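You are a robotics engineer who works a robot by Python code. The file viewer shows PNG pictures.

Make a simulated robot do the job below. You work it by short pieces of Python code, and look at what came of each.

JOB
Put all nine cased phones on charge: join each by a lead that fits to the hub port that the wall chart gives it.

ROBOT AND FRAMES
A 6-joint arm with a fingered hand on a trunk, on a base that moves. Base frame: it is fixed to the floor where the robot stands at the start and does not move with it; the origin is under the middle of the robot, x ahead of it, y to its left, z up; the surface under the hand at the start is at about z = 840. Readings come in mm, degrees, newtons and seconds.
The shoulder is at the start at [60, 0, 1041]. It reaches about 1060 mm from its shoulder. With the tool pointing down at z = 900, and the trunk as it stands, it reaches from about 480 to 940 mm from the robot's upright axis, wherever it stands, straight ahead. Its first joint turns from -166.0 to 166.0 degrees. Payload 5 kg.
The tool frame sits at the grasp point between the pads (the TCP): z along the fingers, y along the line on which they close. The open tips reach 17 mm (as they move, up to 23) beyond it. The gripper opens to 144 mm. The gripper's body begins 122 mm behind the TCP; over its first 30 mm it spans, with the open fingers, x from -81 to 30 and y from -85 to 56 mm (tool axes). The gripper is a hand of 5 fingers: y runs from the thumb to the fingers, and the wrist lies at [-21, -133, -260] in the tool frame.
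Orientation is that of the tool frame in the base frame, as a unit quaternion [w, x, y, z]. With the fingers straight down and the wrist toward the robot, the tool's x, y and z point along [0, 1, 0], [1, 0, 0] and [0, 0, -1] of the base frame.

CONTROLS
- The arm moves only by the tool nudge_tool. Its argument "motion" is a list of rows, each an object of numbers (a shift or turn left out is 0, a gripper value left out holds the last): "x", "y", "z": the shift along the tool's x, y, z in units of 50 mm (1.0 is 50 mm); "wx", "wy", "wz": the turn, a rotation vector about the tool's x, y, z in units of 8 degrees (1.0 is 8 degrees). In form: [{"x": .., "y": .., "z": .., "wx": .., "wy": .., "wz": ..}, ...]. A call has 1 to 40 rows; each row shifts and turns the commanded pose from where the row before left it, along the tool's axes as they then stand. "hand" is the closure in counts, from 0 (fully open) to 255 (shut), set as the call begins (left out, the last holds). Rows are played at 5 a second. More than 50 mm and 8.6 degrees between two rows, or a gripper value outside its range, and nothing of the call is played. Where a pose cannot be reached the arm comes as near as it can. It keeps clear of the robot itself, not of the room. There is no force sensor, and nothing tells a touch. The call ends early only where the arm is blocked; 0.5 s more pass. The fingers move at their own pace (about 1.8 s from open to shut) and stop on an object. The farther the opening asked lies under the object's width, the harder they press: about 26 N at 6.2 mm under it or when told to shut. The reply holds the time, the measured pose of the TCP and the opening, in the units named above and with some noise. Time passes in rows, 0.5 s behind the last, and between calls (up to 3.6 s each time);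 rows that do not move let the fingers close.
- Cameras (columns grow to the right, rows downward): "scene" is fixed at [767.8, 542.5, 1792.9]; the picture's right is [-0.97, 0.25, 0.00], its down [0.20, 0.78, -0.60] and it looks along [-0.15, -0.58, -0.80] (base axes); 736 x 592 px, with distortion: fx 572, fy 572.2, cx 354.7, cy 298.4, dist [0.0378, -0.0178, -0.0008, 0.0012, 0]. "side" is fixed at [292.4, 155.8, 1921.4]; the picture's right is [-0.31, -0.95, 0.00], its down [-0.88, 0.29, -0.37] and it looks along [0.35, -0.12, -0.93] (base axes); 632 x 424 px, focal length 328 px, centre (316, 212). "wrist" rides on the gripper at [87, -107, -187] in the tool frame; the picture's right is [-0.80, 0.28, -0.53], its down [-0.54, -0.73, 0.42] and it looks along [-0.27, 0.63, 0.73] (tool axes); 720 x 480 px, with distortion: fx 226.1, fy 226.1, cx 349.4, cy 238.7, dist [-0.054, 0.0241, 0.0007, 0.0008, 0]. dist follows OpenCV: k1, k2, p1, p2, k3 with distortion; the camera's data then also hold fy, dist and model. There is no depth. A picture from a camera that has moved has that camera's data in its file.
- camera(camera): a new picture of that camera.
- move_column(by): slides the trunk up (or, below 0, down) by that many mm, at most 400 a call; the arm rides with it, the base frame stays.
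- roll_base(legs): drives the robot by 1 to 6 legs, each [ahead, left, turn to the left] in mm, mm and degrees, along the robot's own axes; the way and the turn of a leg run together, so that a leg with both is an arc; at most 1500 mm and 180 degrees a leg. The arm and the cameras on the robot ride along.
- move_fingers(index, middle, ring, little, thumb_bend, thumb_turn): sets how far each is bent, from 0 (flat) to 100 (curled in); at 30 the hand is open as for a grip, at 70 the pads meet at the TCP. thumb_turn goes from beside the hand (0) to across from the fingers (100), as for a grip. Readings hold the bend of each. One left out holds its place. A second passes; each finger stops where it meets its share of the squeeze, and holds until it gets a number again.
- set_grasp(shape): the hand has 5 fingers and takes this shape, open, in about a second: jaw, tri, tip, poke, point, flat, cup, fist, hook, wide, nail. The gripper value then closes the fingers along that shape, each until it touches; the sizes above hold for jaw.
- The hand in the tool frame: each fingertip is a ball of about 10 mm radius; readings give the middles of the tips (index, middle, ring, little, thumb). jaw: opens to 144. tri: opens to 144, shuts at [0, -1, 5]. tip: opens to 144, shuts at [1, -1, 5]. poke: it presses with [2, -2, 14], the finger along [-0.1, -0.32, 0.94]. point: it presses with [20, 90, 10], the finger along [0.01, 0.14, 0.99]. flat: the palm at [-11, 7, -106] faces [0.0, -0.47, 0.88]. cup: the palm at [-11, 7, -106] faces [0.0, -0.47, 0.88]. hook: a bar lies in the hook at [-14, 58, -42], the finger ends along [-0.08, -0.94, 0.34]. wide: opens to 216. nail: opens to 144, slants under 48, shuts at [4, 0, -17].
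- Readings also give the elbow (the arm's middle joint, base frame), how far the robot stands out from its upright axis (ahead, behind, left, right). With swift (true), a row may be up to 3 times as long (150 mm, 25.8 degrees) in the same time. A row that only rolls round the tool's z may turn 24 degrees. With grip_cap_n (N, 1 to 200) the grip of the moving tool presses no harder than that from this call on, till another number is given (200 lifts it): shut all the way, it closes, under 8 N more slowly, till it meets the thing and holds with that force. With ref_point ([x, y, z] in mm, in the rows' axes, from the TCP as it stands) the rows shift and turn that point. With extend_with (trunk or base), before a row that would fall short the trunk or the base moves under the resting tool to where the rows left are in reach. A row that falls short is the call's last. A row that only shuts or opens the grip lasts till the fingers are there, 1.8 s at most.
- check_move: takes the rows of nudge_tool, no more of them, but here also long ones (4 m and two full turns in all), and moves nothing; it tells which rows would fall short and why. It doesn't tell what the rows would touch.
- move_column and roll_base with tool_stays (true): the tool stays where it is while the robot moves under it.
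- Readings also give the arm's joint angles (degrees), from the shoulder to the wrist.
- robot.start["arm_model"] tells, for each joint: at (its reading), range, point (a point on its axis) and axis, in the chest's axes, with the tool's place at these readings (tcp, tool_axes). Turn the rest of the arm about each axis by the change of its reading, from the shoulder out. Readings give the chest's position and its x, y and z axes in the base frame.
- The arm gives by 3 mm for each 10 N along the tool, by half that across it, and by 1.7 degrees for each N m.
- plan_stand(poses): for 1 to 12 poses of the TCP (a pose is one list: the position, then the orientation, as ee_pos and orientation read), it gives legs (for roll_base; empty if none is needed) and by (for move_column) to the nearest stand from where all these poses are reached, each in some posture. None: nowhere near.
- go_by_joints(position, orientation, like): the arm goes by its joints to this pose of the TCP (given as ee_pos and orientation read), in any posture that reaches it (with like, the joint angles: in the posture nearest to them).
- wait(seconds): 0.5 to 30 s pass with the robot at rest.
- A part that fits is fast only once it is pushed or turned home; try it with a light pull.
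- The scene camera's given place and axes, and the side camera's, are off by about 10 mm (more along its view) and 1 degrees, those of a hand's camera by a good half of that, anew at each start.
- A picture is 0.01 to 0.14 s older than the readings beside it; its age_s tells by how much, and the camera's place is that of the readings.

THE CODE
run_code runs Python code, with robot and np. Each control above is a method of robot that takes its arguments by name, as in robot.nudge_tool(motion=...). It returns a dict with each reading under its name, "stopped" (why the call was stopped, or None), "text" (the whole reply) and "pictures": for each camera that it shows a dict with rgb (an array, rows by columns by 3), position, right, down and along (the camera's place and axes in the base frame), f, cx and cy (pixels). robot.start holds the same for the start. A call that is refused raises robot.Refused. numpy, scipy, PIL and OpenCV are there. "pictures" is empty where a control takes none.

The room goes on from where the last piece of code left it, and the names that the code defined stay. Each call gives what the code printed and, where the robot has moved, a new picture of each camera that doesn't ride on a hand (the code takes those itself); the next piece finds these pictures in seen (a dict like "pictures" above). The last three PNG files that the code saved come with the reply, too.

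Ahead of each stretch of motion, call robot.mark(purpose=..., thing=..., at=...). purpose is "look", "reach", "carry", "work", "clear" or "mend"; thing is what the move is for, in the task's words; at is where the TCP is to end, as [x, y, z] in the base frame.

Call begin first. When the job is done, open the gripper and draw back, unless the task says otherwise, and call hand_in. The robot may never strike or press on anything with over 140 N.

Request:
begin()

```text
The code runs in /workdir/runs/start0.
t: 0.0
ee_pos: [513.7, -162.9, 1199.4]
orientation: [0.0, 0.707, 0.707, -0.001]
gripper_width: 143.6
shape: jaw
bend: [30.0, 30.0, 30.0, 30.0, 30.0, 97.0]
fingertips: [[9.1, 81.1, 4.8], [-15.5, 81.9, 6.9], [-38.8, 82.7, -0.2], [-61.4, 79.7, -25.8], [0.0, -83.0, 2.4]]
joint angles: [30.0, -12.4, 0.0, 98.8, -0.4, 73.0, -54.8]
elbow: [25.7, 19.8, 1396.7]
trunk travel left (down, up): [-450.0, 140.0]
robot x, y, heading: [-3.0, -1.8, 0.3]
stands out: [621.0, 319.0, 319.0, 319.0]
chest position: [-0.3, -0.3, 1039.9]
chest axes: [[1.0, 0.0, -0.0004], [0.0, 1.0, 0.0], [0.0004, 0.0, 1.0]]
at 0 s; pictures: scene, side
```

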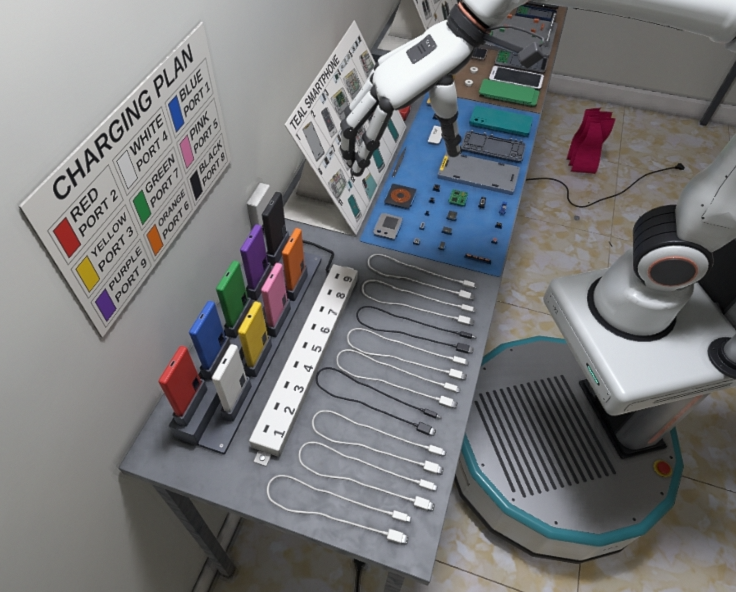

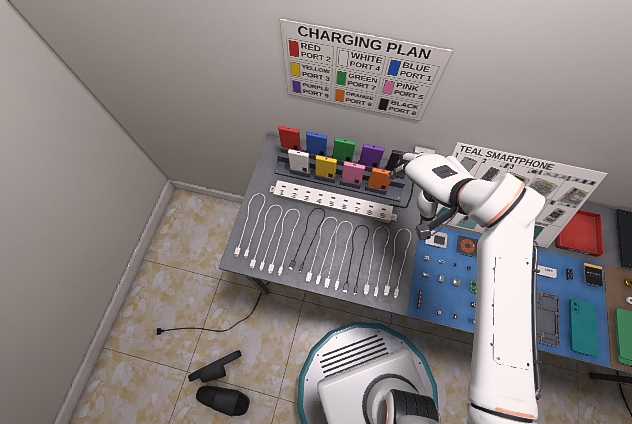

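```python
import numpy as np, cv2, json
from PIL import Image
print({k:v for k,v in robot.start.items() if k not in('pictures','text')})
P={}
for c in ['scene','side','wrist']:
    r=robot.camera(camera=c); p=r['pictures'][c]; P[c]=p
    print(c,{k:v for k,v in p.items() if k!='rgb'},p['rgb'].shape)
def crop(p,x0,y0,x1,y1,s,name):
    im=p['rgb'] if isinstance(p,dict) else p
    o=cv2.resize(im[y0:y1,x0:x1],None,fx=s,fy=s,interpolation=cv2.INTER_CUBIC)
    Image.fromarray(o).save(name)
crop(P['scene'],130,170,500,570,3,'a.png')
crop(P['side'],215,110,440,310,5,'b.png')
crop(P['wrist'],0,0,720,480,2,'c.png')
```

```text
{'stopped': None, 't': 0.0, 'ee_pos': [513.7, -162.9, 1199.4], 'orientation': [0.0, 0.707, 0.707, -0.001], 'gripper_width': 143.6, 'shape': 'jaw', 'bend': [30.0, 30.0, 30.0, 30.0, 30.0, 97.0], 'fingertips': [[9.1, 81.1, 4.8], [-15.5, 81.9, 6.9], [-38.8, 82.7, -0.2], [-61.4, 79.7, -25.8], [0.0, -83.0, 2.4]], 'joint angles': [30.0, -12.4, 0.0, 98.8, -0.4, 73.0, -54.8], 'elbow': [25.7, 19.8, 1396.7], 'trunk travel left (down, up)': [-450.0, 140.0], 'robot x, y, heading': [-3.0, -1.8, 0.3], 'stands out': [621.0, 319.0, 319.0, 319.0], 'chest position': [-0.3, -0.3, 1039.9], 'chest axes': [[1.0, 0.0, -0.0004], [0.0, 1.0, 0.0], [0.0004, 0.0, 1.0]], 'arm_model': {'at': [30.04, -12.43, 0.0, 98.79, -0.37, 73.02, -54.77], 'range': [[-164.0, 164.0], [-84.0, 118.0], [0.0, 0.0], [2.0, 147.0], [-164.0, 164.0], [-164.0, 164.0], [-172.0, 172.0]], 'point': [[59.7, 0.0, -171.4], [59.6, 0.0, 0.3], [39.8, 11.4, 103.9], [26.6, 18.9, 354.1], [137.8, -45.4, 401.6], [378.9, -184.8, 419.4], [421.0, -184.8, 363.5]], 'axis': [[0.0004, 0.0, -1.0], [0.5005, 0.8657, 0.0002], [0.0, 0.0, 0.0], [0.5005, 0.8657, 0.0002], [0.8639, -0.4995, 0.0639], [0.8659, 0.4996, 0.0266], [0.6021, 0.0001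, -0.7984]], 'slides': [False, False, False, False, False, False, False], 'tcp': [512.3, -163.5, 159.2], 'tool_axes': [[0.0, 1.0, 0.0], [1.0, 0.0, 0.0004], [0.0004, 0.0, -1.0]]}}
scene {'position': array([ 767.8,  542.5, 1792.9]), 'right': array([-0.9684,  0.2493,  0.    ]), 'down': array([ 0.1998,  0.7761, -0.5981]), 'along': array([-0.1491, -0.5793, -0.8014]), 'f': 572.0, 'cx': 354.7, 'cy': 298.4, 'fy': 572.2, 'dist': array([ 0.0378, -0.0178, -0.0008,  0.0012,  0.    ]), 'model': 'radial', 'age_s': 0.087} (592, 736, 3)
side {'position': array([ 292.4,  155.8, 1921.4]), 'right': array([-0.3129, -0.9498,  0.    ]), 'down': array([-0.8811,  0.2902, -0.3733]), 'along': array([ 0.3546, -0.1168, -0.9277]), 'f': 327.9, 'cx': 316.0, 'cy': 212.0, 'age_s': 0.115} (424, 632, 3)
wrist {'position': array([ 405.7,  -76.9, 1387.2]), 'right': array([ 0.2854, -0.7957,  0.5342]), 'down': array([-0.7252, -0.5437, -0.4223]), 'along': array([ 0.6265, -0.2668, -0.7323]), 'f': 226.1, 'cx': 349.4, 'cy': 238.7, 'fy': 226.1, 'dist': array([-0.054 ,  0.0241,  0.0007,  0.0008,  0.    ]), 'model': 'radial', 'age_s': 0.052} (480, 720, 3)
at 0 s; pictures: a.png, b.png, c.png
```

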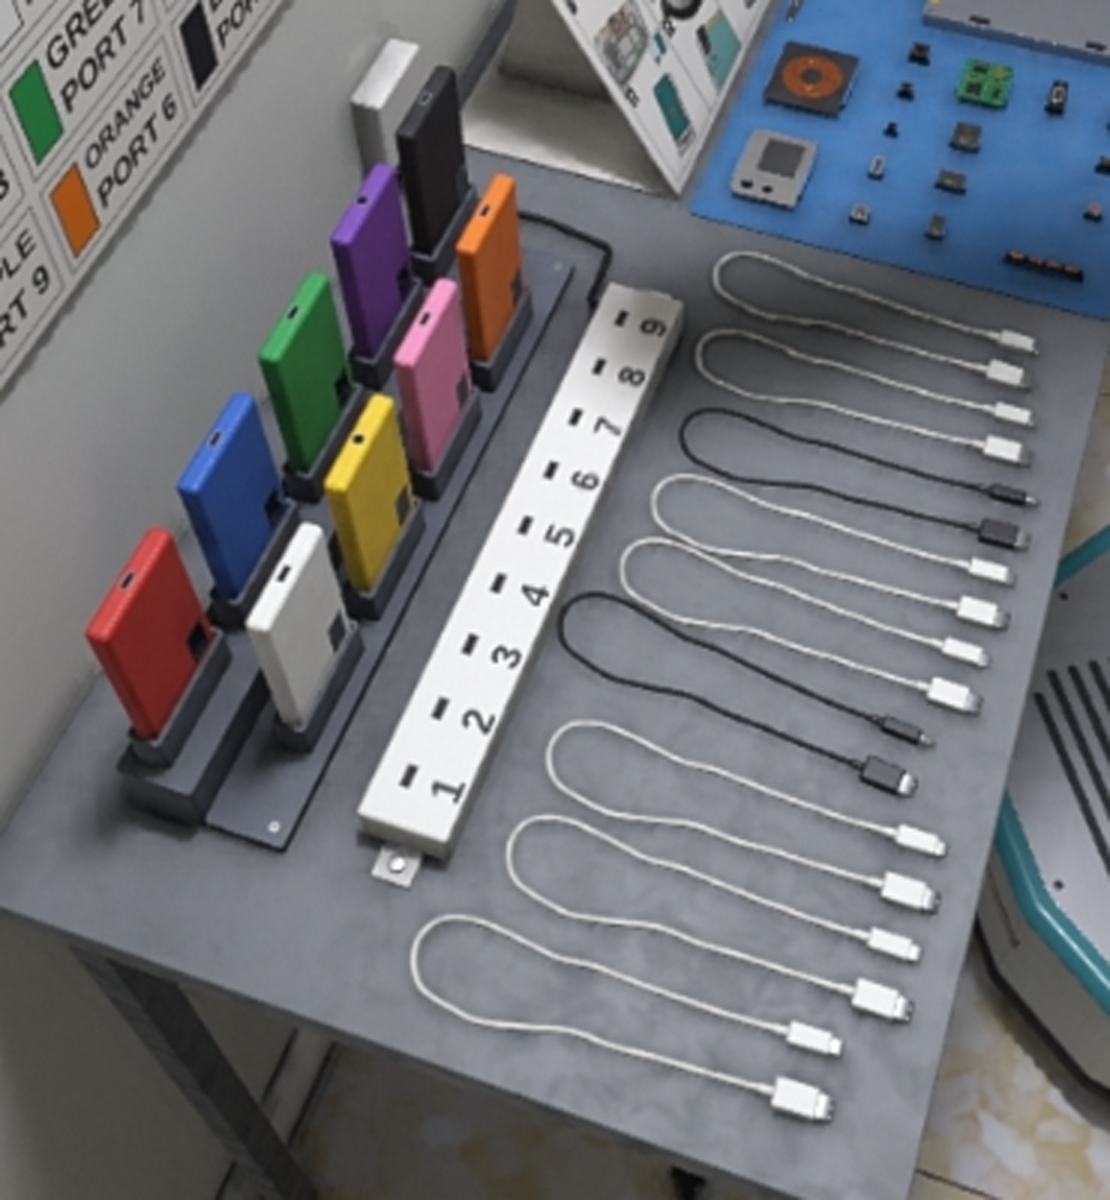

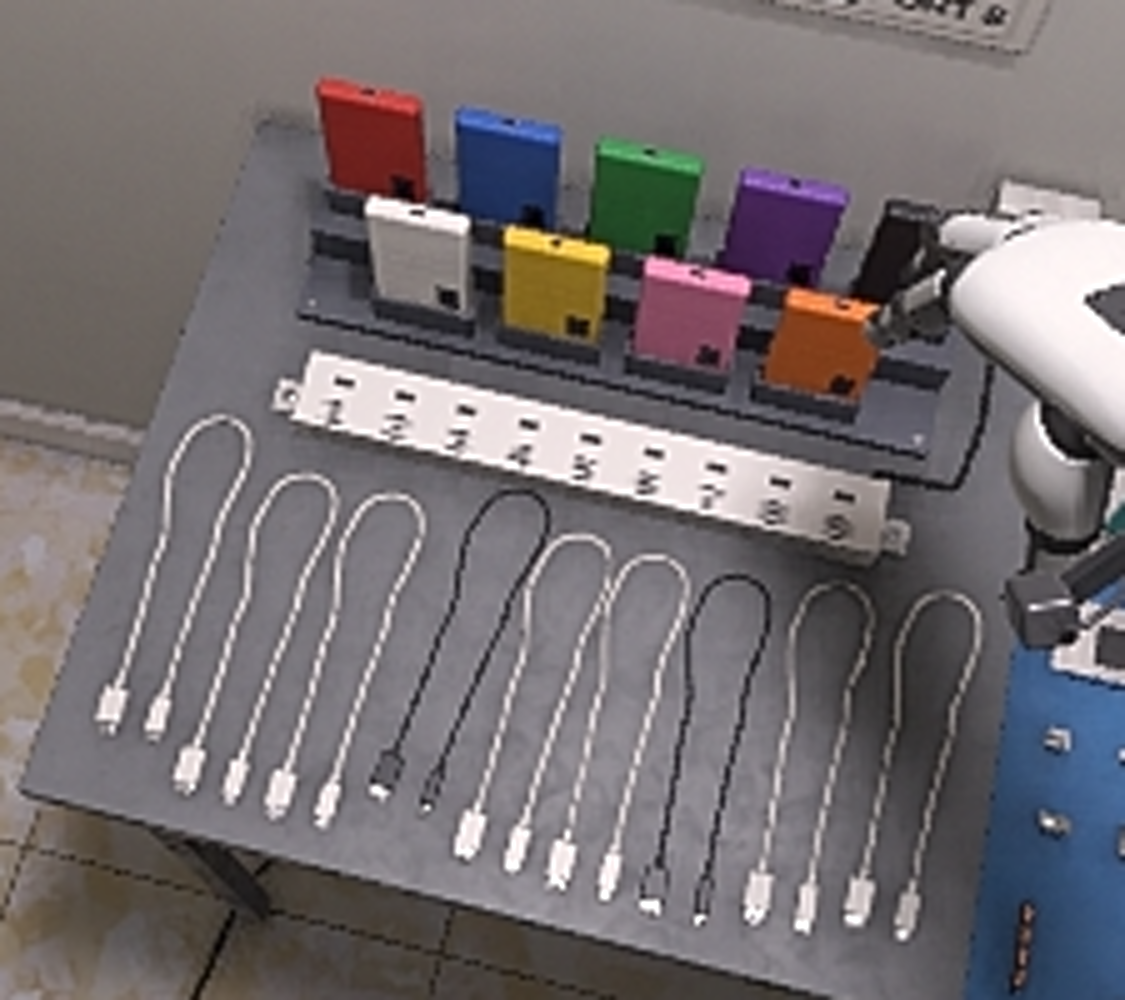

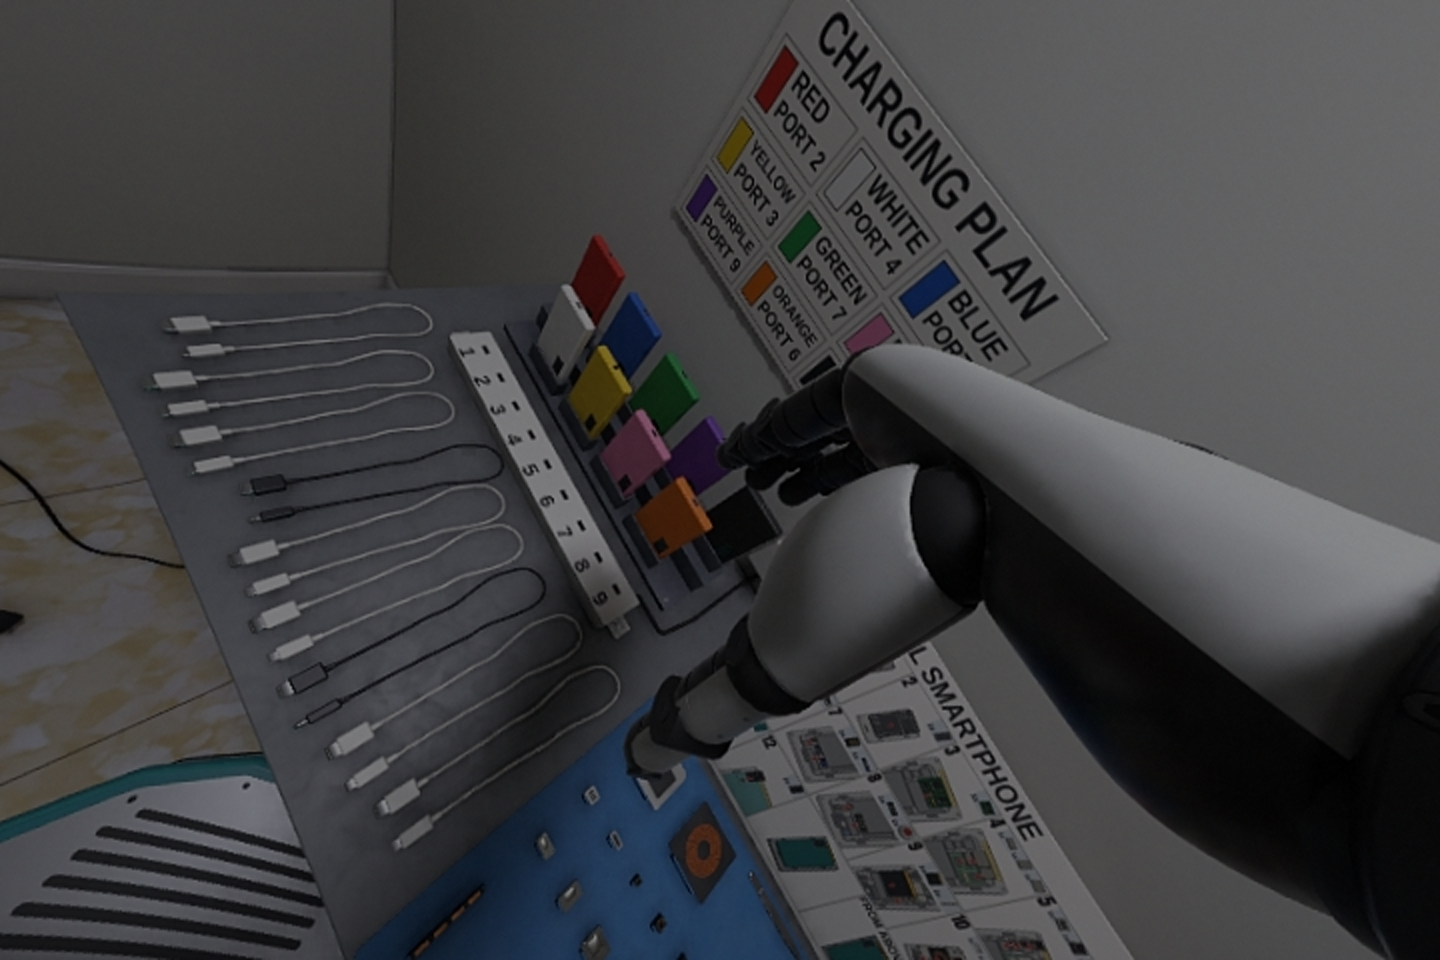

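```python
import time
def snap(c,n=6):
    ims=[];ps=[];rs=[]
    for i in range(n):
        r=robot.camera(camera=c); p=r['pictures'][c]; ims.append(p['rgb'].astype(np.float32)); ps.append(p); rs.append(r)
    q=dict(ps[-1]); q['f32']=np.mean(ims,0); q['rgb']=np.clip(q['f32']+.5,0,255).astype(np.uint8)
    for k in ['position','right','down','along']: q[k]=np.mean([p[k] for p in ps],0)
    q['reads']=rs; q['cam']=c
    for r in rs: r['pictures']={}
    return q
t0=time.time()
S0={c:snap(c,12) for c in ['scene','side','wrist']}
print(time.time()-t0)
print(S0['wrist']['reads'][0])
print([r.get('ee_pos') for r in S0['wrist']['reads']])
print([r.get('t') for r in S0['wrist']['reads']])
def crop(p,x0,y0,x1,y1,s,name=None,gain=1.0,gamma=1.0,grid=0):
    im=p['f32'] if isinstance(p,dict) and 'f32' in p else (p['rgb'] if isinstance(p,dict) else p)
    im=im.astype(np.float32)
    M=np.array([[s,0,(-x0+.5)*s-.5],[0,s,(-y0+.5)*s-.5]],float)
    o=cv2.warpAffine(im,M,(int((x1-x0)*s),int((y1-y0)*s)),flags=cv2.INTER_CUBIC)
    o=(np.clip(o*gain/255,0,1)**gamma*255).astype(np.uint8)
    if grid:
        for x in range((x0//grid+1)*grid,x1,grid):
            X=int((x-x0+.5)*s-.5); cv2.line(o,(X,0),(X,8),(255,255,0),1); cv2.putText(o,str(x),(X-12,20),0,.4,(255,255,0),1)
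        for y in range((y0//grid+1)*grid,y1,grid):
            Y=int((y-y0+.5)*s-.5); cv2.line(o,(0,Y),(8,Y),(255,255,0),1); cv2.putText(o,str(y),(10,Y+4),0,.4,(255,255,0),1)
    if name: Image.fromarray(o).save(name)
    return o
crop(S0['scene'],150,180,320,400,6,'a.png',grid=20)
crop(S0['scene'],370,400,470,555,8,'b.png',grid=20)
crop(S0['scene'],410,270,490,415,8,'c.png',grid=20)
```

```text
27.368333339691162
{'stopped': None, 'text': 'taken', 'taken': '', 'pictures': {}}
[None, None, None, None, None, None, None, None, None, None, None, None]
[None, None, None, None, None, None, None, None, None, None, None, None]
at 0 s; pictures: a.png, b.png, c.png
```

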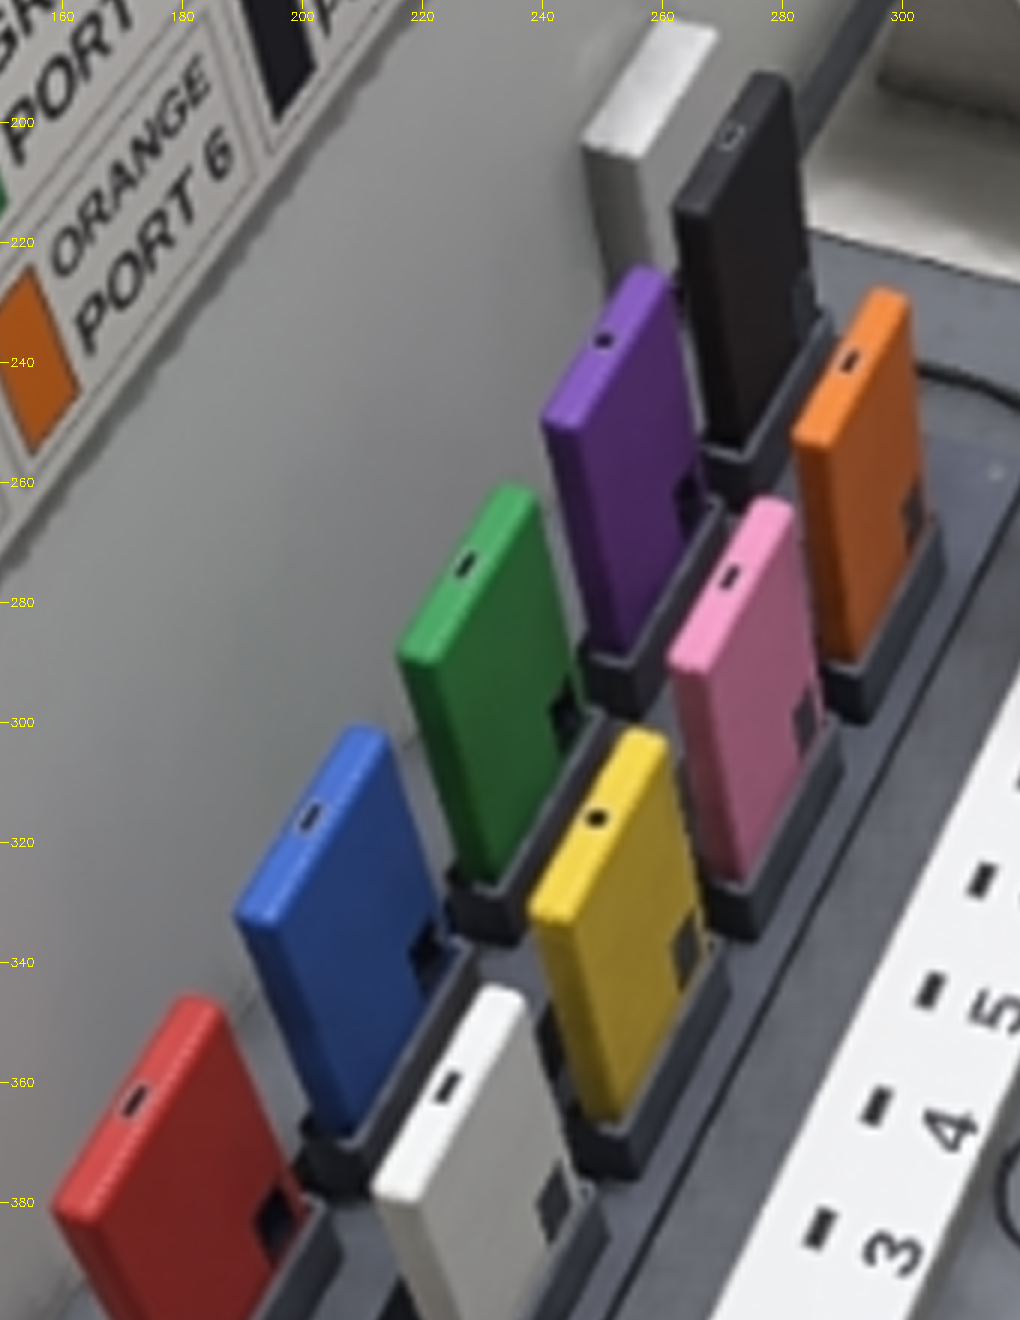

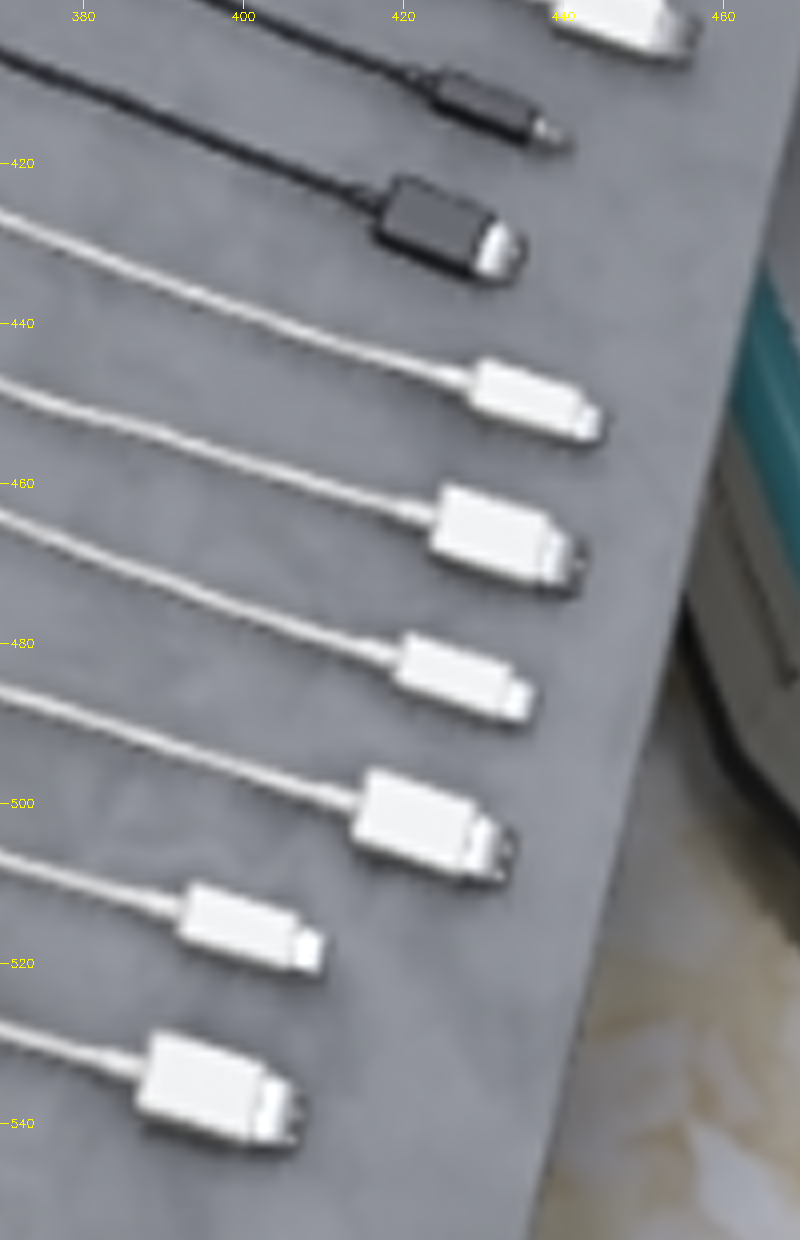

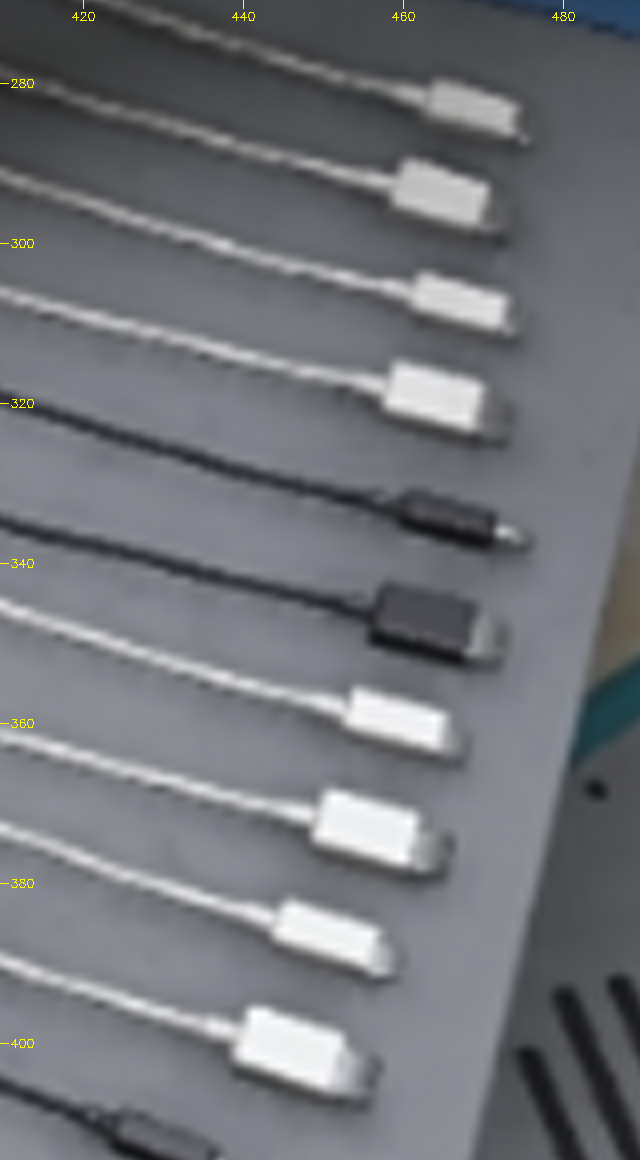

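```python
crop(S0['wrist'],215,105,400,330,5,'a.png',gain=2.0,grid=20)
crop(S0['wrist'],60,140,240,440,4,'b.png',gain=2.0,grid=20)
crop(S0['side'],225,115,420,305,6,'c.png',grid=20)
```

```text
at 0 s; pictures: a.png, b.png, c.png
```

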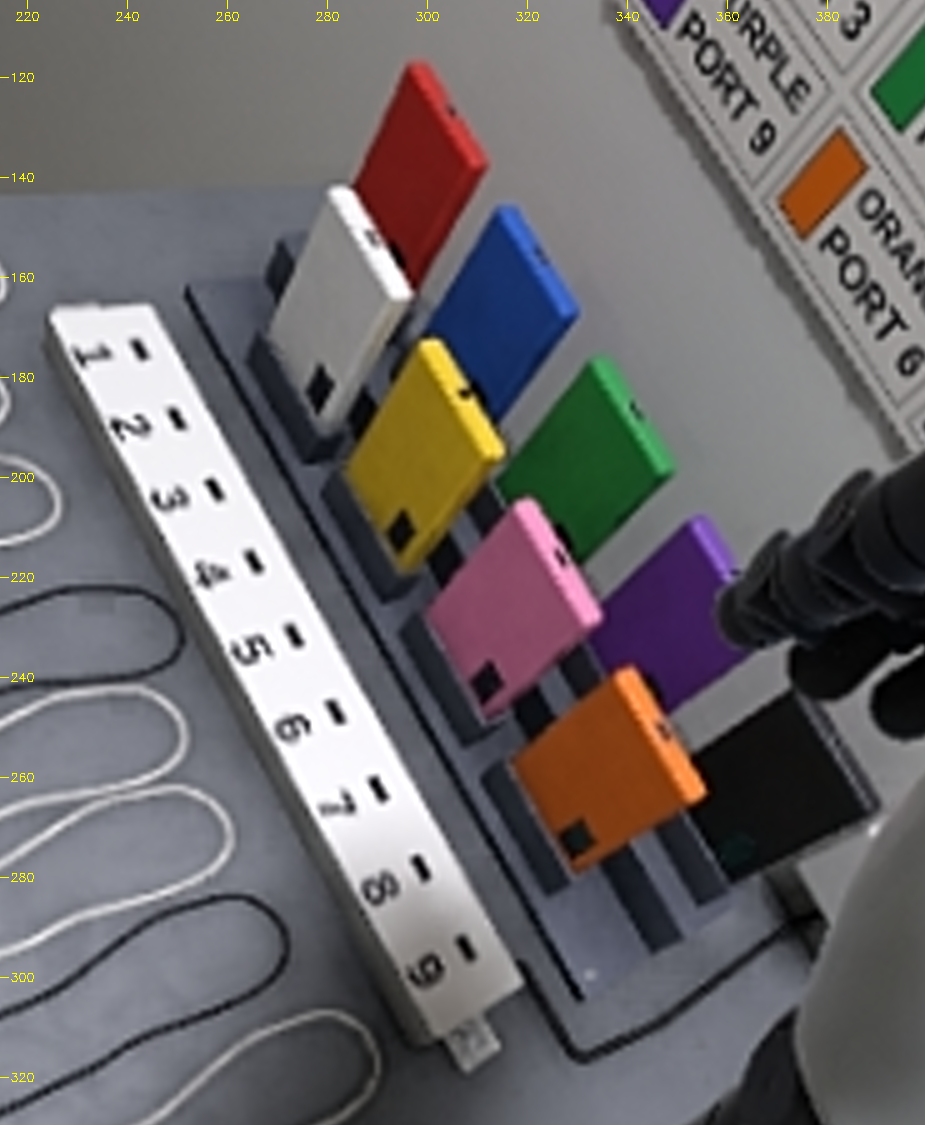

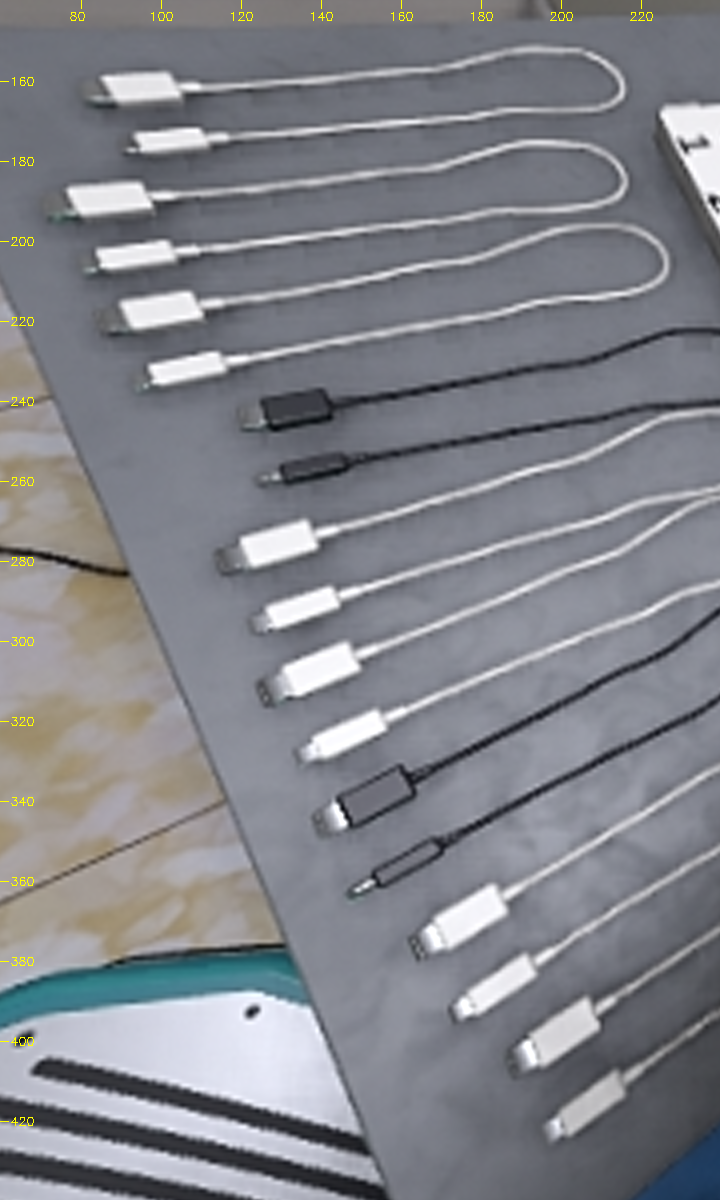

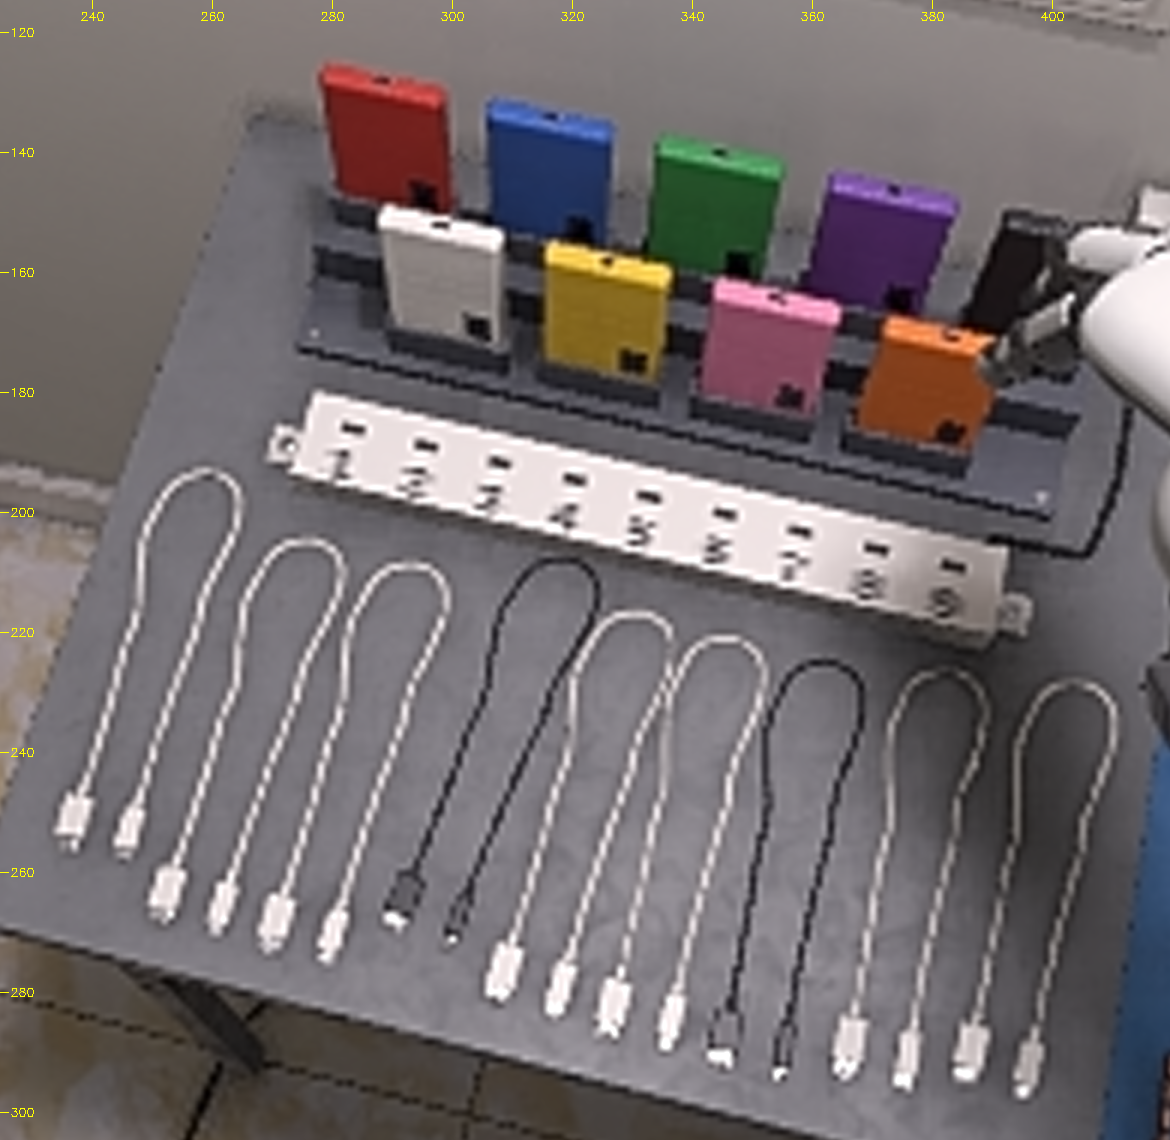

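```python
from scipy.spatial.transform import Rotation as Rot
from scipy.optimize import least_squares
np.set_printoptions(precision=2,suppress=True,linewidth=170)
class Cam:
    def __init__(s,p,pos=None,R=None):
        s.f=p['f']; s.fy=p.get('fy',p['f']); s.cx=p['cx']; s.cy=p['cy']; s.d=np.array(p.get('dist',np.zeros(5)),float)
        s.pos=np.array(p['position'],float) if pos is None else np.array(pos,float)
        if R is None:
            R=np.array([p['right'],p['down'],p['along']]).T; U,_,V=np.linalg.svd(R); R=U@V
        s.R=R; s.p={k:v for k,v in p.items() if k in('f','fy','cx','cy','dist','position','right','down','along')}
    def moved(s,d):  # d: shift (cam axes, mm), rotvec (cam axes, deg)
        return Cam(s.p,s.pos+s.R@d[:3],s.R@Rot.from_rotvec(np.radians(d[3:6])).as_matrix())
    def proj(s,X):
        X=np.asarray(X,float); c=(X-s.pos)@s.R; x=c[...,0]/c[...,2]; y=c[...,1]/c[...,2]
        k1,k2,p1,p2,k3=s.d; r2=x*x+y*y; g=1+k1*r2+k2*r2*r2+k3*r2**3
        xd=x*g+2*p1*x*y+p2*(r2+2*x*x); yd=y*g+p1*(r2+2*y*y)+2*p2*x*y
        return np.stack([s.f*xd+s.cx,s.fy*yd+s.cy],-1)
    def ray(s,uv):
        uv=np.asarray(uv,float); xd=(uv[...,0]-s.cx)/s.f; yd=(uv[...,1]-s.cy)/s.fy
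        k1,k2,p1,p2,k3=s.d; x=xd.copy(); y=yd.copy()
        for i in range(40):
            r2=x*x+y*y; g=1+k1*r2+k2*r2*r2+k3*r2**3
            x=x+0.8*((xd-2*p1*x*y-p2*(r2+2*x*x))/g-x); y=y+0.8*((yd-p1*(r2+2*y*y)-2*p2*x*y)/g-y)
        d=np.stack([x,y,np.ones_like(x)],-1)@s.R.T
        return d/np.linalg.norm(d,axis=-1,keepdims=True)
    def onz(s,uv,z):
        d=s.ray(uv); t=(z-s.pos[2])/d[...,2]; return s.pos+d*t[...,None]
def tri(cams,uvs):
    A=np.zeros((3,3));b=np.zeros(3)
    for c,u in zip(cams,uvs):
        d=c.ray(np.array(u,float)); M=np.eye(3)-np.outer(d,d); A+=M; b+=M@c.pos
    return np.linalg.solve(A,b)
def blob(p,uv,r,dark=True,it=3,ch=None):
    im=p['f32']; g=im.mean(2) if ch is None else im[...,ch]
    u,v=uv
    for i in range(it):
        x0=int(round(u));y0=int(round(v));R=int(np.ceil(r))+1
        ys,xs=np.mgrid[y0-R:y0+R+1,x0-R:x0+R+1]; w=g[ys,xs]; m=np.hypot(xs-u,ys-v)<=r
        if not dark: w=-w
        bg=np.percentile(w[m],70); lo=w[m].min()
        a=np.clip((bg-w)/(bg-lo)-0.2,0,1)*m
        u=(a*xs).sum()/a.sum(); v=(a*ys).sum()/a.sum()
    return np.array([u,v])
def un(xy,x0,y0,s): return np.array([(xy[0]+.5)/s+x0-.5,(xy[1]+.5)/s+y0-.5])
obs={'scene':{},'side':{},'wrist':{}}
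for i,xy in enumerate([(408,776),(440,709),(469,644),(498,583),(525,525),(551,470),(575,417),(599,367),(621,318)]):
    obs['scene']['h%d'%(i+1)]=blob(S0['scene'],un(xy,130,170,3),5)
for i,xy in enumerate([(353,428),(426,445),(499,462),(574,479),(649,496),(725,513),(800,531),(876,548),(953,565)]):
    obs['side']['h%d'%(i+1)]=blob(S0['side'],un(xy,225,115,6),3)
for i,xy in enumerate([(140,350),(177,419),(215,490),(254,562),(294,635),(336,712),(378,789),(421,868),(465,948)]):
    obs['wrist']['h%d'%(i+1)]=blob(S0['wrist'],un(xy,215,105,5),4)
cols=['red','blue','green','purple','black','white','yellow','pink','orange']
for c,xy in zip(cols,[(135,1101),(310,817),(465,564),(603,341),(732,135),(446,1087),(597,818),(729,577),(849,361)]):
    u=un(xy,150,180,6); obs['scene'][c]=u if c=='black' else blob(S0['scene'],u,3.2)
for c,xy in zip(cols,[(382,80),(550,116),(720,153),(894,190),None,(440,224),(608,261),(778,298),(952,335)]):
    if xy: obs['side'][c]=un(xy,225,115,6)
for c,xy in zip(cols,[(451,111),(541,257),(636,408),None,None,(371,237),(464,392),(562,556),(664,729)]):
    if xy: obs['wrist'][c]=un(xy,215,105,5)
names=[t+str(i) for i in range(1,10) for t in 'AC']
sc=[(200,1085),(240,925),(415,820),(450,675),(487,535),(527,397),(430,225),(483,105)]
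for n,xy in zip(names[:8],sc): obs['scene'][n]=un(xy,370,400,8)
sc=[(290,1050),(328,935),(367,827),(398,718),(424,620),(447,518),(435,395),(461,298),(441,192),(473,107)]
for n,xy in zip(names[8:],sc): obs['scene'][n]=un(xy,410,270,8)
wr=[(140,88),(170,140),(108,200),(135,255),(160,310),(187,367),(296,407),(314,467),(278,543),(303,607),(318,670),(350,733),(375,795),(408,862),(468,915),(502,982),(562,1030),(591,1100)]
for n,xy in zip(names,wr): obs['wrist'][n]=un(xy,60,140,4)
sd=[(75,815),(130,825),(168,887),(223,900),(277,917),(333,930),(404,892),(458,917),(505,965),(562,983),(615,1002),(672,1015),(726,1030),(784,1045),(850,1040),(907,1052),(971,1045),(1029,1062)]
for n,xy in zip(names,sd): obs['side'][n]=un(xy,225,115,6)
C0={c:Cam(S0[c]) for c in S0}
pts=sorted({n for c in obs for n in obs[c] if sum(n in obs[k] for k in obs)>=2})
X0={n:tri([C0[c] for c in obs if n in obs[c]],[obs[c][n] for c in obs if n in obs[c]]) for n in pts}
def res(v):
    out=[]
    X=v[18:].reshape(-1,3)
    for i,c in enumerate(['scene','side','wrist']):
        d=v[6*i:6*i+6]; cam=C0[c].moved(d); k=.55 if c=='wrist' else 1
        out+=list(d/np.array([6,6,10,.6,.6,.6])/k)
        for j,n in enumerate(pts):
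            if n in obs[c]: out+=list((cam.proj(X[j])-obs[c][n])/(.15 if n[0]=='h' else .5))
    return np.array(out)
sol=least_squares(res,np.r_[np.zeros(18),np.concatenate([X0[n] for n in pts])])
print(sol.cost,sol.x[:18].reshape(3,6))
X1={n:sol.x[18:].reshape(-1,3)[j] for j,n in enumerate(pts)}
for n in pts: print(n,X1[n])
C1={c:C0[c].moved(sol.x[6*i:6*i+6]) for i,c in enumerate(['scene','side','wrist'])}
```

```text
17.149208760095153 [[-5.01 -6.72 -1.99  0.39 -0.34 -0.22]
 [ 1.14 -0.6  -3.23 -0.12  0.59  0.46]
 [-2.97  0.32  0.24  0.17 -0.03 -0.28]]
A1 [651.29 307.86 842.79]
A2 [593.76 268.76 842.35]
A3 [559.65 215.49 841.78]
A4 [549.28 144.9  841.4 ]
A5 [492.79 104.45 841.68]
A6 [454.65  53.78 841.68]
A7 [421.02   1.4  840.39]
A8 [394.7  -60.65 841.58]
A9 [ 370.22 -121.48  842.09]
C1 [634.98 279.98 842.25]
C2 [577.02 241.96 841.82]
C3 [542.04 188.18 842.14]
C4 [528.45 119.45 840.01]
C5 [473.96  77.67 840.22]
C6 [437.76  26.36 841.07]
C7 [403.87 -26.66 838.09]
C8 [377.87 -88.26 841.43]
C9 [ 351.8  -147.77  840.67]
blue [ 886.56  -56.7  1027.72]
green [ 834.59 -134.73 1029.58]
h1 [821.66  89.6  867.26]
h2 [797.05  51.58 867.27]
h3 [772.46  13.58 867.43]
h4 [747.81 -24.73 867.18]
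h5 [723.21 -62.79 867.2 ]
h6 [ 698.67 -101.07  866.74]
h7 [ 674.   -138.92  867.34]
h8 [ 649.19 -176.96  867.28]
h9 [ 624.71 -214.97  867.22]
orange [ 711.81 -224.92  990.66]
pink [ 763.08 -145.11  991.78]
purple [ 783.62 -214.4  1028.98]
red [ 938.29   22.82 1027.05]
white [863.41  15.67 991.53]
yellow [812.12 -64.03 991.85]
at 0 s; pictures: none, as the robot has not moved
```

```python
H=np.array([X1['h%d'%i] for i in range(1,10)])
vv=H[0]-H[-1]; vv[2]=0; vv/=np.linalg.norm(vv); uu=np.cross(vv,[0,0,1.])
RT=np.array([uu,vv,[0,0,1.]]).T
print(uu,vv)
toT=lambda X:np.asarray(X,float)@RT
toB=lambda X:np.asarray(X,float)@RT.T
for n in pts: print(n,toT(X1[n]))
AM=robot.start['arm_model']
JI=[0,1,3,4,5,6]
def fk(q,chest=np.array([-.3,-.3,1039.9]),full=False):
    R=np.eye(3);t=np.zeros(3);ps=[];ax=[]
    for i in JI:
        a=np.array(AM['axis'][i]);a/=np.linalg.norm(a);p=np.array(AM['point'][i])
        ps.append(R@p+t+chest);ax.append(R@a)
        Ri=Rot.from_rotvec(a*np.radians(q[i]-AM['at'][i])).as_matrix()
        t=t+R@(p-Ri@p);R=R@Ri
    Rt=R@np.array(AM['tool_axes']).T; pt=R@np.array(AM['tcp'])+t+chest
    return (pt,Rt,np.array(ps),np.array(ax)) if full else (pt,Rt)
def ik(p,R,q0,chest=np.array([-.3,-.3,1039.9])):
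    q=np.array(q0,float)
    for it in range(150):
        pt,Rt,ps,ax=fk(q,chest,True)
        e=np.r_[(p-pt)/300,Rot.from_matrix(R@Rt.T).as_rotvec()]
        J=np.r_[np.cross(ax,pt-ps).T/300,ax.T]
        if np.linalg.norm(e)<1e-4: break
        d=J.T@np.linalg.solve(J@J.T+1e-4*np.eye(6),e); m=np.abs(d).max()
        q[JI]+=np.degrees(d)*min(1,.2/m)
    return q,np.linalg.norm(e),np.linalg.svd(J)[1][-1]
def Rtool(alpha,yaw=0,roll=0):
    a=np.radians(alpha); z=np.array([np.sin(a),0,-np.cos(a)]); y=np.array([0,1.,0]); x=np.cross(y,z)
    return RT@Rot.from_euler('z',yaw,degrees=True).as_matrix()@Rot.from_euler('x',roll,degrees=True).as_matrix()@np.array([x,y,z]).T
def qR(q): return Rot.from_quat([q[1],q[2],q[3],q[0]]).as_matrix()
def Rq(R): q=Rot.from_matrix(R).as_quat(); return [q[3],q[0],q[1],q[2]]
def simpath(poses,q0,chest,n=12,verbose=True):
    q=np.array(q0,float); p0,R0=fk(q,chest)
    for nm,p,R in poses:
        rv=Rot.from_matrix(R0.T@R).as_rotvec(); smin=9; mx=0; emax=0
        for s in np.linspace(0,1,n+1)[1:]:
            qn,e,sv=ik(p0+(p-p0)*s,R0@Rot.from_rotvec(rv*s).as_matrix(),q,chest); smin=min(smin,sv); mx=max(mx,np.abs(qn-q).max()); q=qn; emax=max(emax,e)
        if verbose: print('%8s'%nm,q[JI].round(0),'err %.3f smin %.3f maxstep %.0f'%(emax,smin,mx))
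        p0,R0=p,R
    return q
q0=robot.start['joint angles']
seq=[('A1',1,'blue'),('A3',4,'white'),('A6',6,'orange'),('A7',9,'purple'),('A9',8,'green')]
for ch in [np.array([0,0,1040.]),np.array([0,0,1170.]),np.array([0,0,850.])]:
    print('chest',ch); poses=[]
    for a,h,c in seq:
        poses+=[(a,X1[a],Rtool(-32)),('h%d'%h,X1['h%d'%h]+[0,0,15],Rtool(58)),('C'+a[1],X1['C'+a[1]],Rtool(-32)),(c,X1[c]+[0,0,15],Rtool(58))]
    simpath(poses,q0,ch)
```

```text
[ 0.84 -0.54  0.  ] [0.54 0.84 0.  ]
A1 [379.74 612.18 842.79]
A2 [352.67 548.1  842.35]
A3 [352.95 484.84 841.78]
A4 [382.57 419.94 841.4 ]
A5 [357.09 355.29 841.68]
A6 [352.58 292.04 841.68]
A7 [352.78 229.79 840.39]
A8 [364.37 163.4  841.58]
A9 [376.85  99.02 842.09]
C1 [381.18 579.9  842.25]
C2 [353.15 516.51 841.82]
C3 [352.99 452.35 842.14]
C4 [378.9  387.25 840.01]
C5 [355.83 322.58 840.22]
C6 [353.29 259.85 841.07]
C7 [353.61 196.92 838.09]
C8 [365.23 131.07 841.43]
C9 [375.66  66.94 840.67]
blue [ 775.26  433.79 1027.72]
green [ 773.99  340.05 1029.58]
h1 [641.32 521.4  867.26]
h2 [641.3  476.11 867.27]
h3 [641.29 430.85 867.43]
h4 [641.39 385.3  867.18]
h5 [641.39 339.98 867.2 ]
h6 [641.58 294.51 866.74]
h7 [641.41 249.33 867.34]
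h8 [641.23 203.91 867.28]
h9 [641.32 158.7  867.22]
orange [719.86 197.65 990.66]
pink [719.58 292.5  991.78]
purple [ 774.45  245.46 1028.98]
red [ 775.52  528.66 1027.05]
white [716.52 481.99 991.53]
yellow [716.73 387.22 991.85]
chest [   0.    0. 1040.]
      A1 [-10.  49.  74.  34.  75. -86.] err 0.000 smin 0.311 maxstep 10
      h1 [ -10.   32.  107.  176.   27. -259.] err 0.000 smin 0.043 maxstep 77
      C1 [ -7.  46.  79.  34.  75. -90.] err 0.000 smin 0.046 maxstep 71
    blue [   5.   27.   89.   85.   15. -167.] err 0.000 smin 0.084 maxstep 30
      A3 [  -2.   35.   99.   36.   73. -100.] err 0.000 smin 0.103 maxstep 27
      h4 [   3.   23.  122.  150.   36. -246.] err 0.000 smin 0.105 maxstep 33
      C3 [   1.   33.  102.   35.   74. -103.] err 0.000 smin 0.109 maxstep 32
   white [  -2.   25.   96.  133.   10. -210.] err 0.000 smin 0.054 maxstep 51
      A6 [  17.   25.  116.   25.   81. -117.] err 0.000 smin 0.060 maxstep 48
      h6 [  14.   19.  129.  132.   42. -240.] err 0.000 smin 0.169 maxstep 23
      C6 [  21.   24.  117.   22.   83. -120.] err 0.000 smin 0.173 maxstep 23
  orange [  29.   12.  115.   90.   40. -200.] err 0.000 smin 0.222 maxstep 16
      A7 [  25.   24.  118.   19.   84. -123.] err 0.000 smin 0.224 maxstep 16
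      h9 [  34.   16.  133.  106.   52. -234.] err 0.000 smin 0.239 maxstep 17
      C7 [  29.   24.  118.   16.   86. -126.] err 0.000 smin 0.242 maxstep 17
  purple [  24.   18.  102.   81.   34. -184.] err 0.000 smin 0.193 maxstep 15
      A9 [  41.   26.  113.    5.   94. -133.] err 0.000 smin 0.213 maxstep 14
      h8 [  27.   16.  132.  115.   49. -235.] err 0.000 smin 0.229 maxstep 18
      C9 [  44.   27.  113.    2.   96. -136.] err 0.000 smin 0.232 maxstep 18
   green [  14.   21.   97.   86.   24. -178.] err 0.000 smin 0.136 maxstep 17
chest [   0.    0. 1170.]
      A1 [-10.  62.  70.  41.  68. -93.] err 0.000 smin 0.292 maxstep 12
      h1 [ -10.   48.  103.  171.   42. -261.] err 0.000 smin 0.078 maxstep 40
      C1 [ -7.  59.  76.  41.  68. -97.] err 0.000 smin 0.085 maxstep 37
    blue [   5.   36.   93.  132.   22. -220.] err 0.000 smin 0.093 maxstep 29
      A3 [  -2.   50.   96.   44.   66. -109.] err 0.000 smin 0.100 maxstep 26
      h4 [   3.   41.  119.  151.   53. -258.] err 0.000 smin 0.142 maxstep 25
      C3 [   1.   48.  100.   44.   66. -112.] err 0.000 smin 0.148 maxstep 24
   white [  -2.   37.   99.  156.   25. -243.] err 0.000 smin 0.090 maxstep 31
      A6 [  17.   42.  113.   34.   70. -126.] err 0.000 smin 0.109 maxstep 26
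      h6 [  14.   39.  125.  137.   59. -257.] err 0.000 smin 0.195 maxstep 19
      C6 [  21.   42.  114.   31.   71. -128.] err 0.000 smin 0.199 maxstep 18
  orange [  29.   26.  118.  109.   47. -228.] err 0.000 smin 0.221 maxstep 15
      A7 [  25.   41.  115.   29.   72. -130.] err 0.000 smin 0.225 maxstep 15
      h9 [  34.   37.  129.  114.   65. -256.] err 0.000 smin 0.235 maxstep 16
      C7 [  29.   41.  115.   25.   73. -132.] err 0.000 smin 0.239 maxstep 16
  purple [  24.   29.  106.  106.   38. -215.] err 0.000 smin 0.205 maxstep 14
      A9 [  41.   43.  111.   13.   80. -136.] err 0.000 smin 0.209 maxstep 15
      h8 [  27.   38.  128.  122.   63. -256.] err 0.000 smin 0.241 maxstep 16
      C9 [  44.   44.  110.   10.   81. -138.] err 0.000 smin 0.245 maxstep 16
   green [  14.   31.  102.  119.   30. -217.] err 0.000 smin 0.168 maxstep 17
chest [  0.   0. 850.]
      A1 [-10.  39.  64.  22.  91. -75.] err 0.000 smin 0.284 maxstep 9
      h1 [ -10.   16.  100.   69.   -2. -137.] err 0.000 smin 0.009 maxstep 67
      C1 [  -7.   35.   70.  256.  -91. -205.] err 0.000 smin 0.064 maxstep 119
    blue [   5.   22.   68.  216.  -33. -272.] err 0.000 smin 0.197 maxstep 11
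      A3 [  -2.   21.   91.  256.  -90. -214.] err 0.000 smin 0.235 maxstep 10
      h4 [   3.    4.  115.  290.  -13. -358.] err 0.000 smin 0.074 maxstep 48
      C3 [   1.   18.   95.  256.  -92. -216.] err 0.000 smin 0.091 maxstep 48
   white [  -2.   18.   80.  205.  -22. -266.] err 0.000 smin 0.142 maxstep 8
      A6 [  17.    8.  108.  256. -104. -223.] err 0.000 smin 0.192 maxstep 8
      h6 [  14.   -2.  121.  283.  -24. -351.] err 0.000 smin 0.139 maxstep 28
      C6 [  21.    7.  109.  256. -107. -225.] err 0.000 smin 0.160 maxstep 28
  orange [  29.    2.   99.  255.  -44. -313.] err 0.000 smin 0.253 maxstep 14
      A7 [  25.    6.  110.  256. -109. -226.] err 0.000 smin 0.283 maxstep 14
      h9 [  34.   -5.  125.  278.  -44. -344.] err 0.000 smin 0.253 maxstep 18
      C7 [  29.    6.  111.  256. -112. -227.] err 0.000 smin 0.270 maxstep 18
  purple [  24.   12.   82.  244.  -44. -300.] err 0.000 smin 0.243 maxstep 11
      A9 [  41.   10.  105.  256. -123. -229.] err 0.000 smin 0.279 maxstep 10
      h8 [  27.   -5.  125.  279.  -37. -346.] err 0.000 smin 0.214 maxstep 20
      C9 [  44.   11.  105.  256. -126. -230.] err 0.000 smin 0.243 maxstep 20
   green [  14.   15.   77.  232.  -36. -288.] err 0.000 smin 0.209 maxstep 9
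at 0 s; pictures: none, as the robot has not moved
```

```python
a=crop(S0['wrist'],300,320,400,400,8,gain=3.0,gamma=.7,grid=20)
b=crop(S0['wrist'],345,180,445,260,8,gain=4.0,gamma=.7,grid=20)
Image.fromarray(np.vstack([a,b])).save('a.png')
crop(S0['scene'],330,20,500,190,6,'b.png',gamma=.7,grid=20)
def ortho(p,cam,u0,u1,v0,v1,z,s,gain=1,gamma=1,grid=10):
    # top view: picture up = +u, picture left = +v
    V,U=np.meshgrid(v1-(np.arange(int((v1-v0)*s))+.5)/s,u1-(np.arange(int((u1-u0)*s))+.5)/s)
    px=cam.proj(toB(np.stack([U,V,np.full_like(U,z)],-1))).astype(np.float32)
    o=cv2.remap(p['f32'] if 'f32' in p else p['rgb'].astype(np.float32),px[...,0],px[...,1],cv2.INTER_CUBIC)
    o=(np.clip(o*gain/255,0,1)**gamma*255).astype(np.uint8)
    if grid:
        for v in range(int(np.ceil(v0/grid))*grid,int(v1),grid):
            X=int((v1-v)*s); cv2.line(o,(X,0),(X,8),(255,255,0),1); cv2.putText(o,str(v),(X-12,20),0,.35,(255,255,0),1)
        for u in range(int(np.ceil(u0/grid))*grid,int(u1),grid):
            Y=int((u1-u)*s); cv2.line(o,(0,Y),(8,Y),(255,255,0),1); cv2.putText(o,str(u),(10,Y+4),0,.35,(255,255,0),1)
    return o
Image.fromarray(np.vstack([ortho(S0['scene'],C1['scene'],315,415,440,640,843,6),ortho(S0['wrist'],C1['wrist'],315,415,50,250,843,6,gain=2)])).save('c.png')
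```

```text
at 0 s; pictures: a.png, b.png, c.png
```

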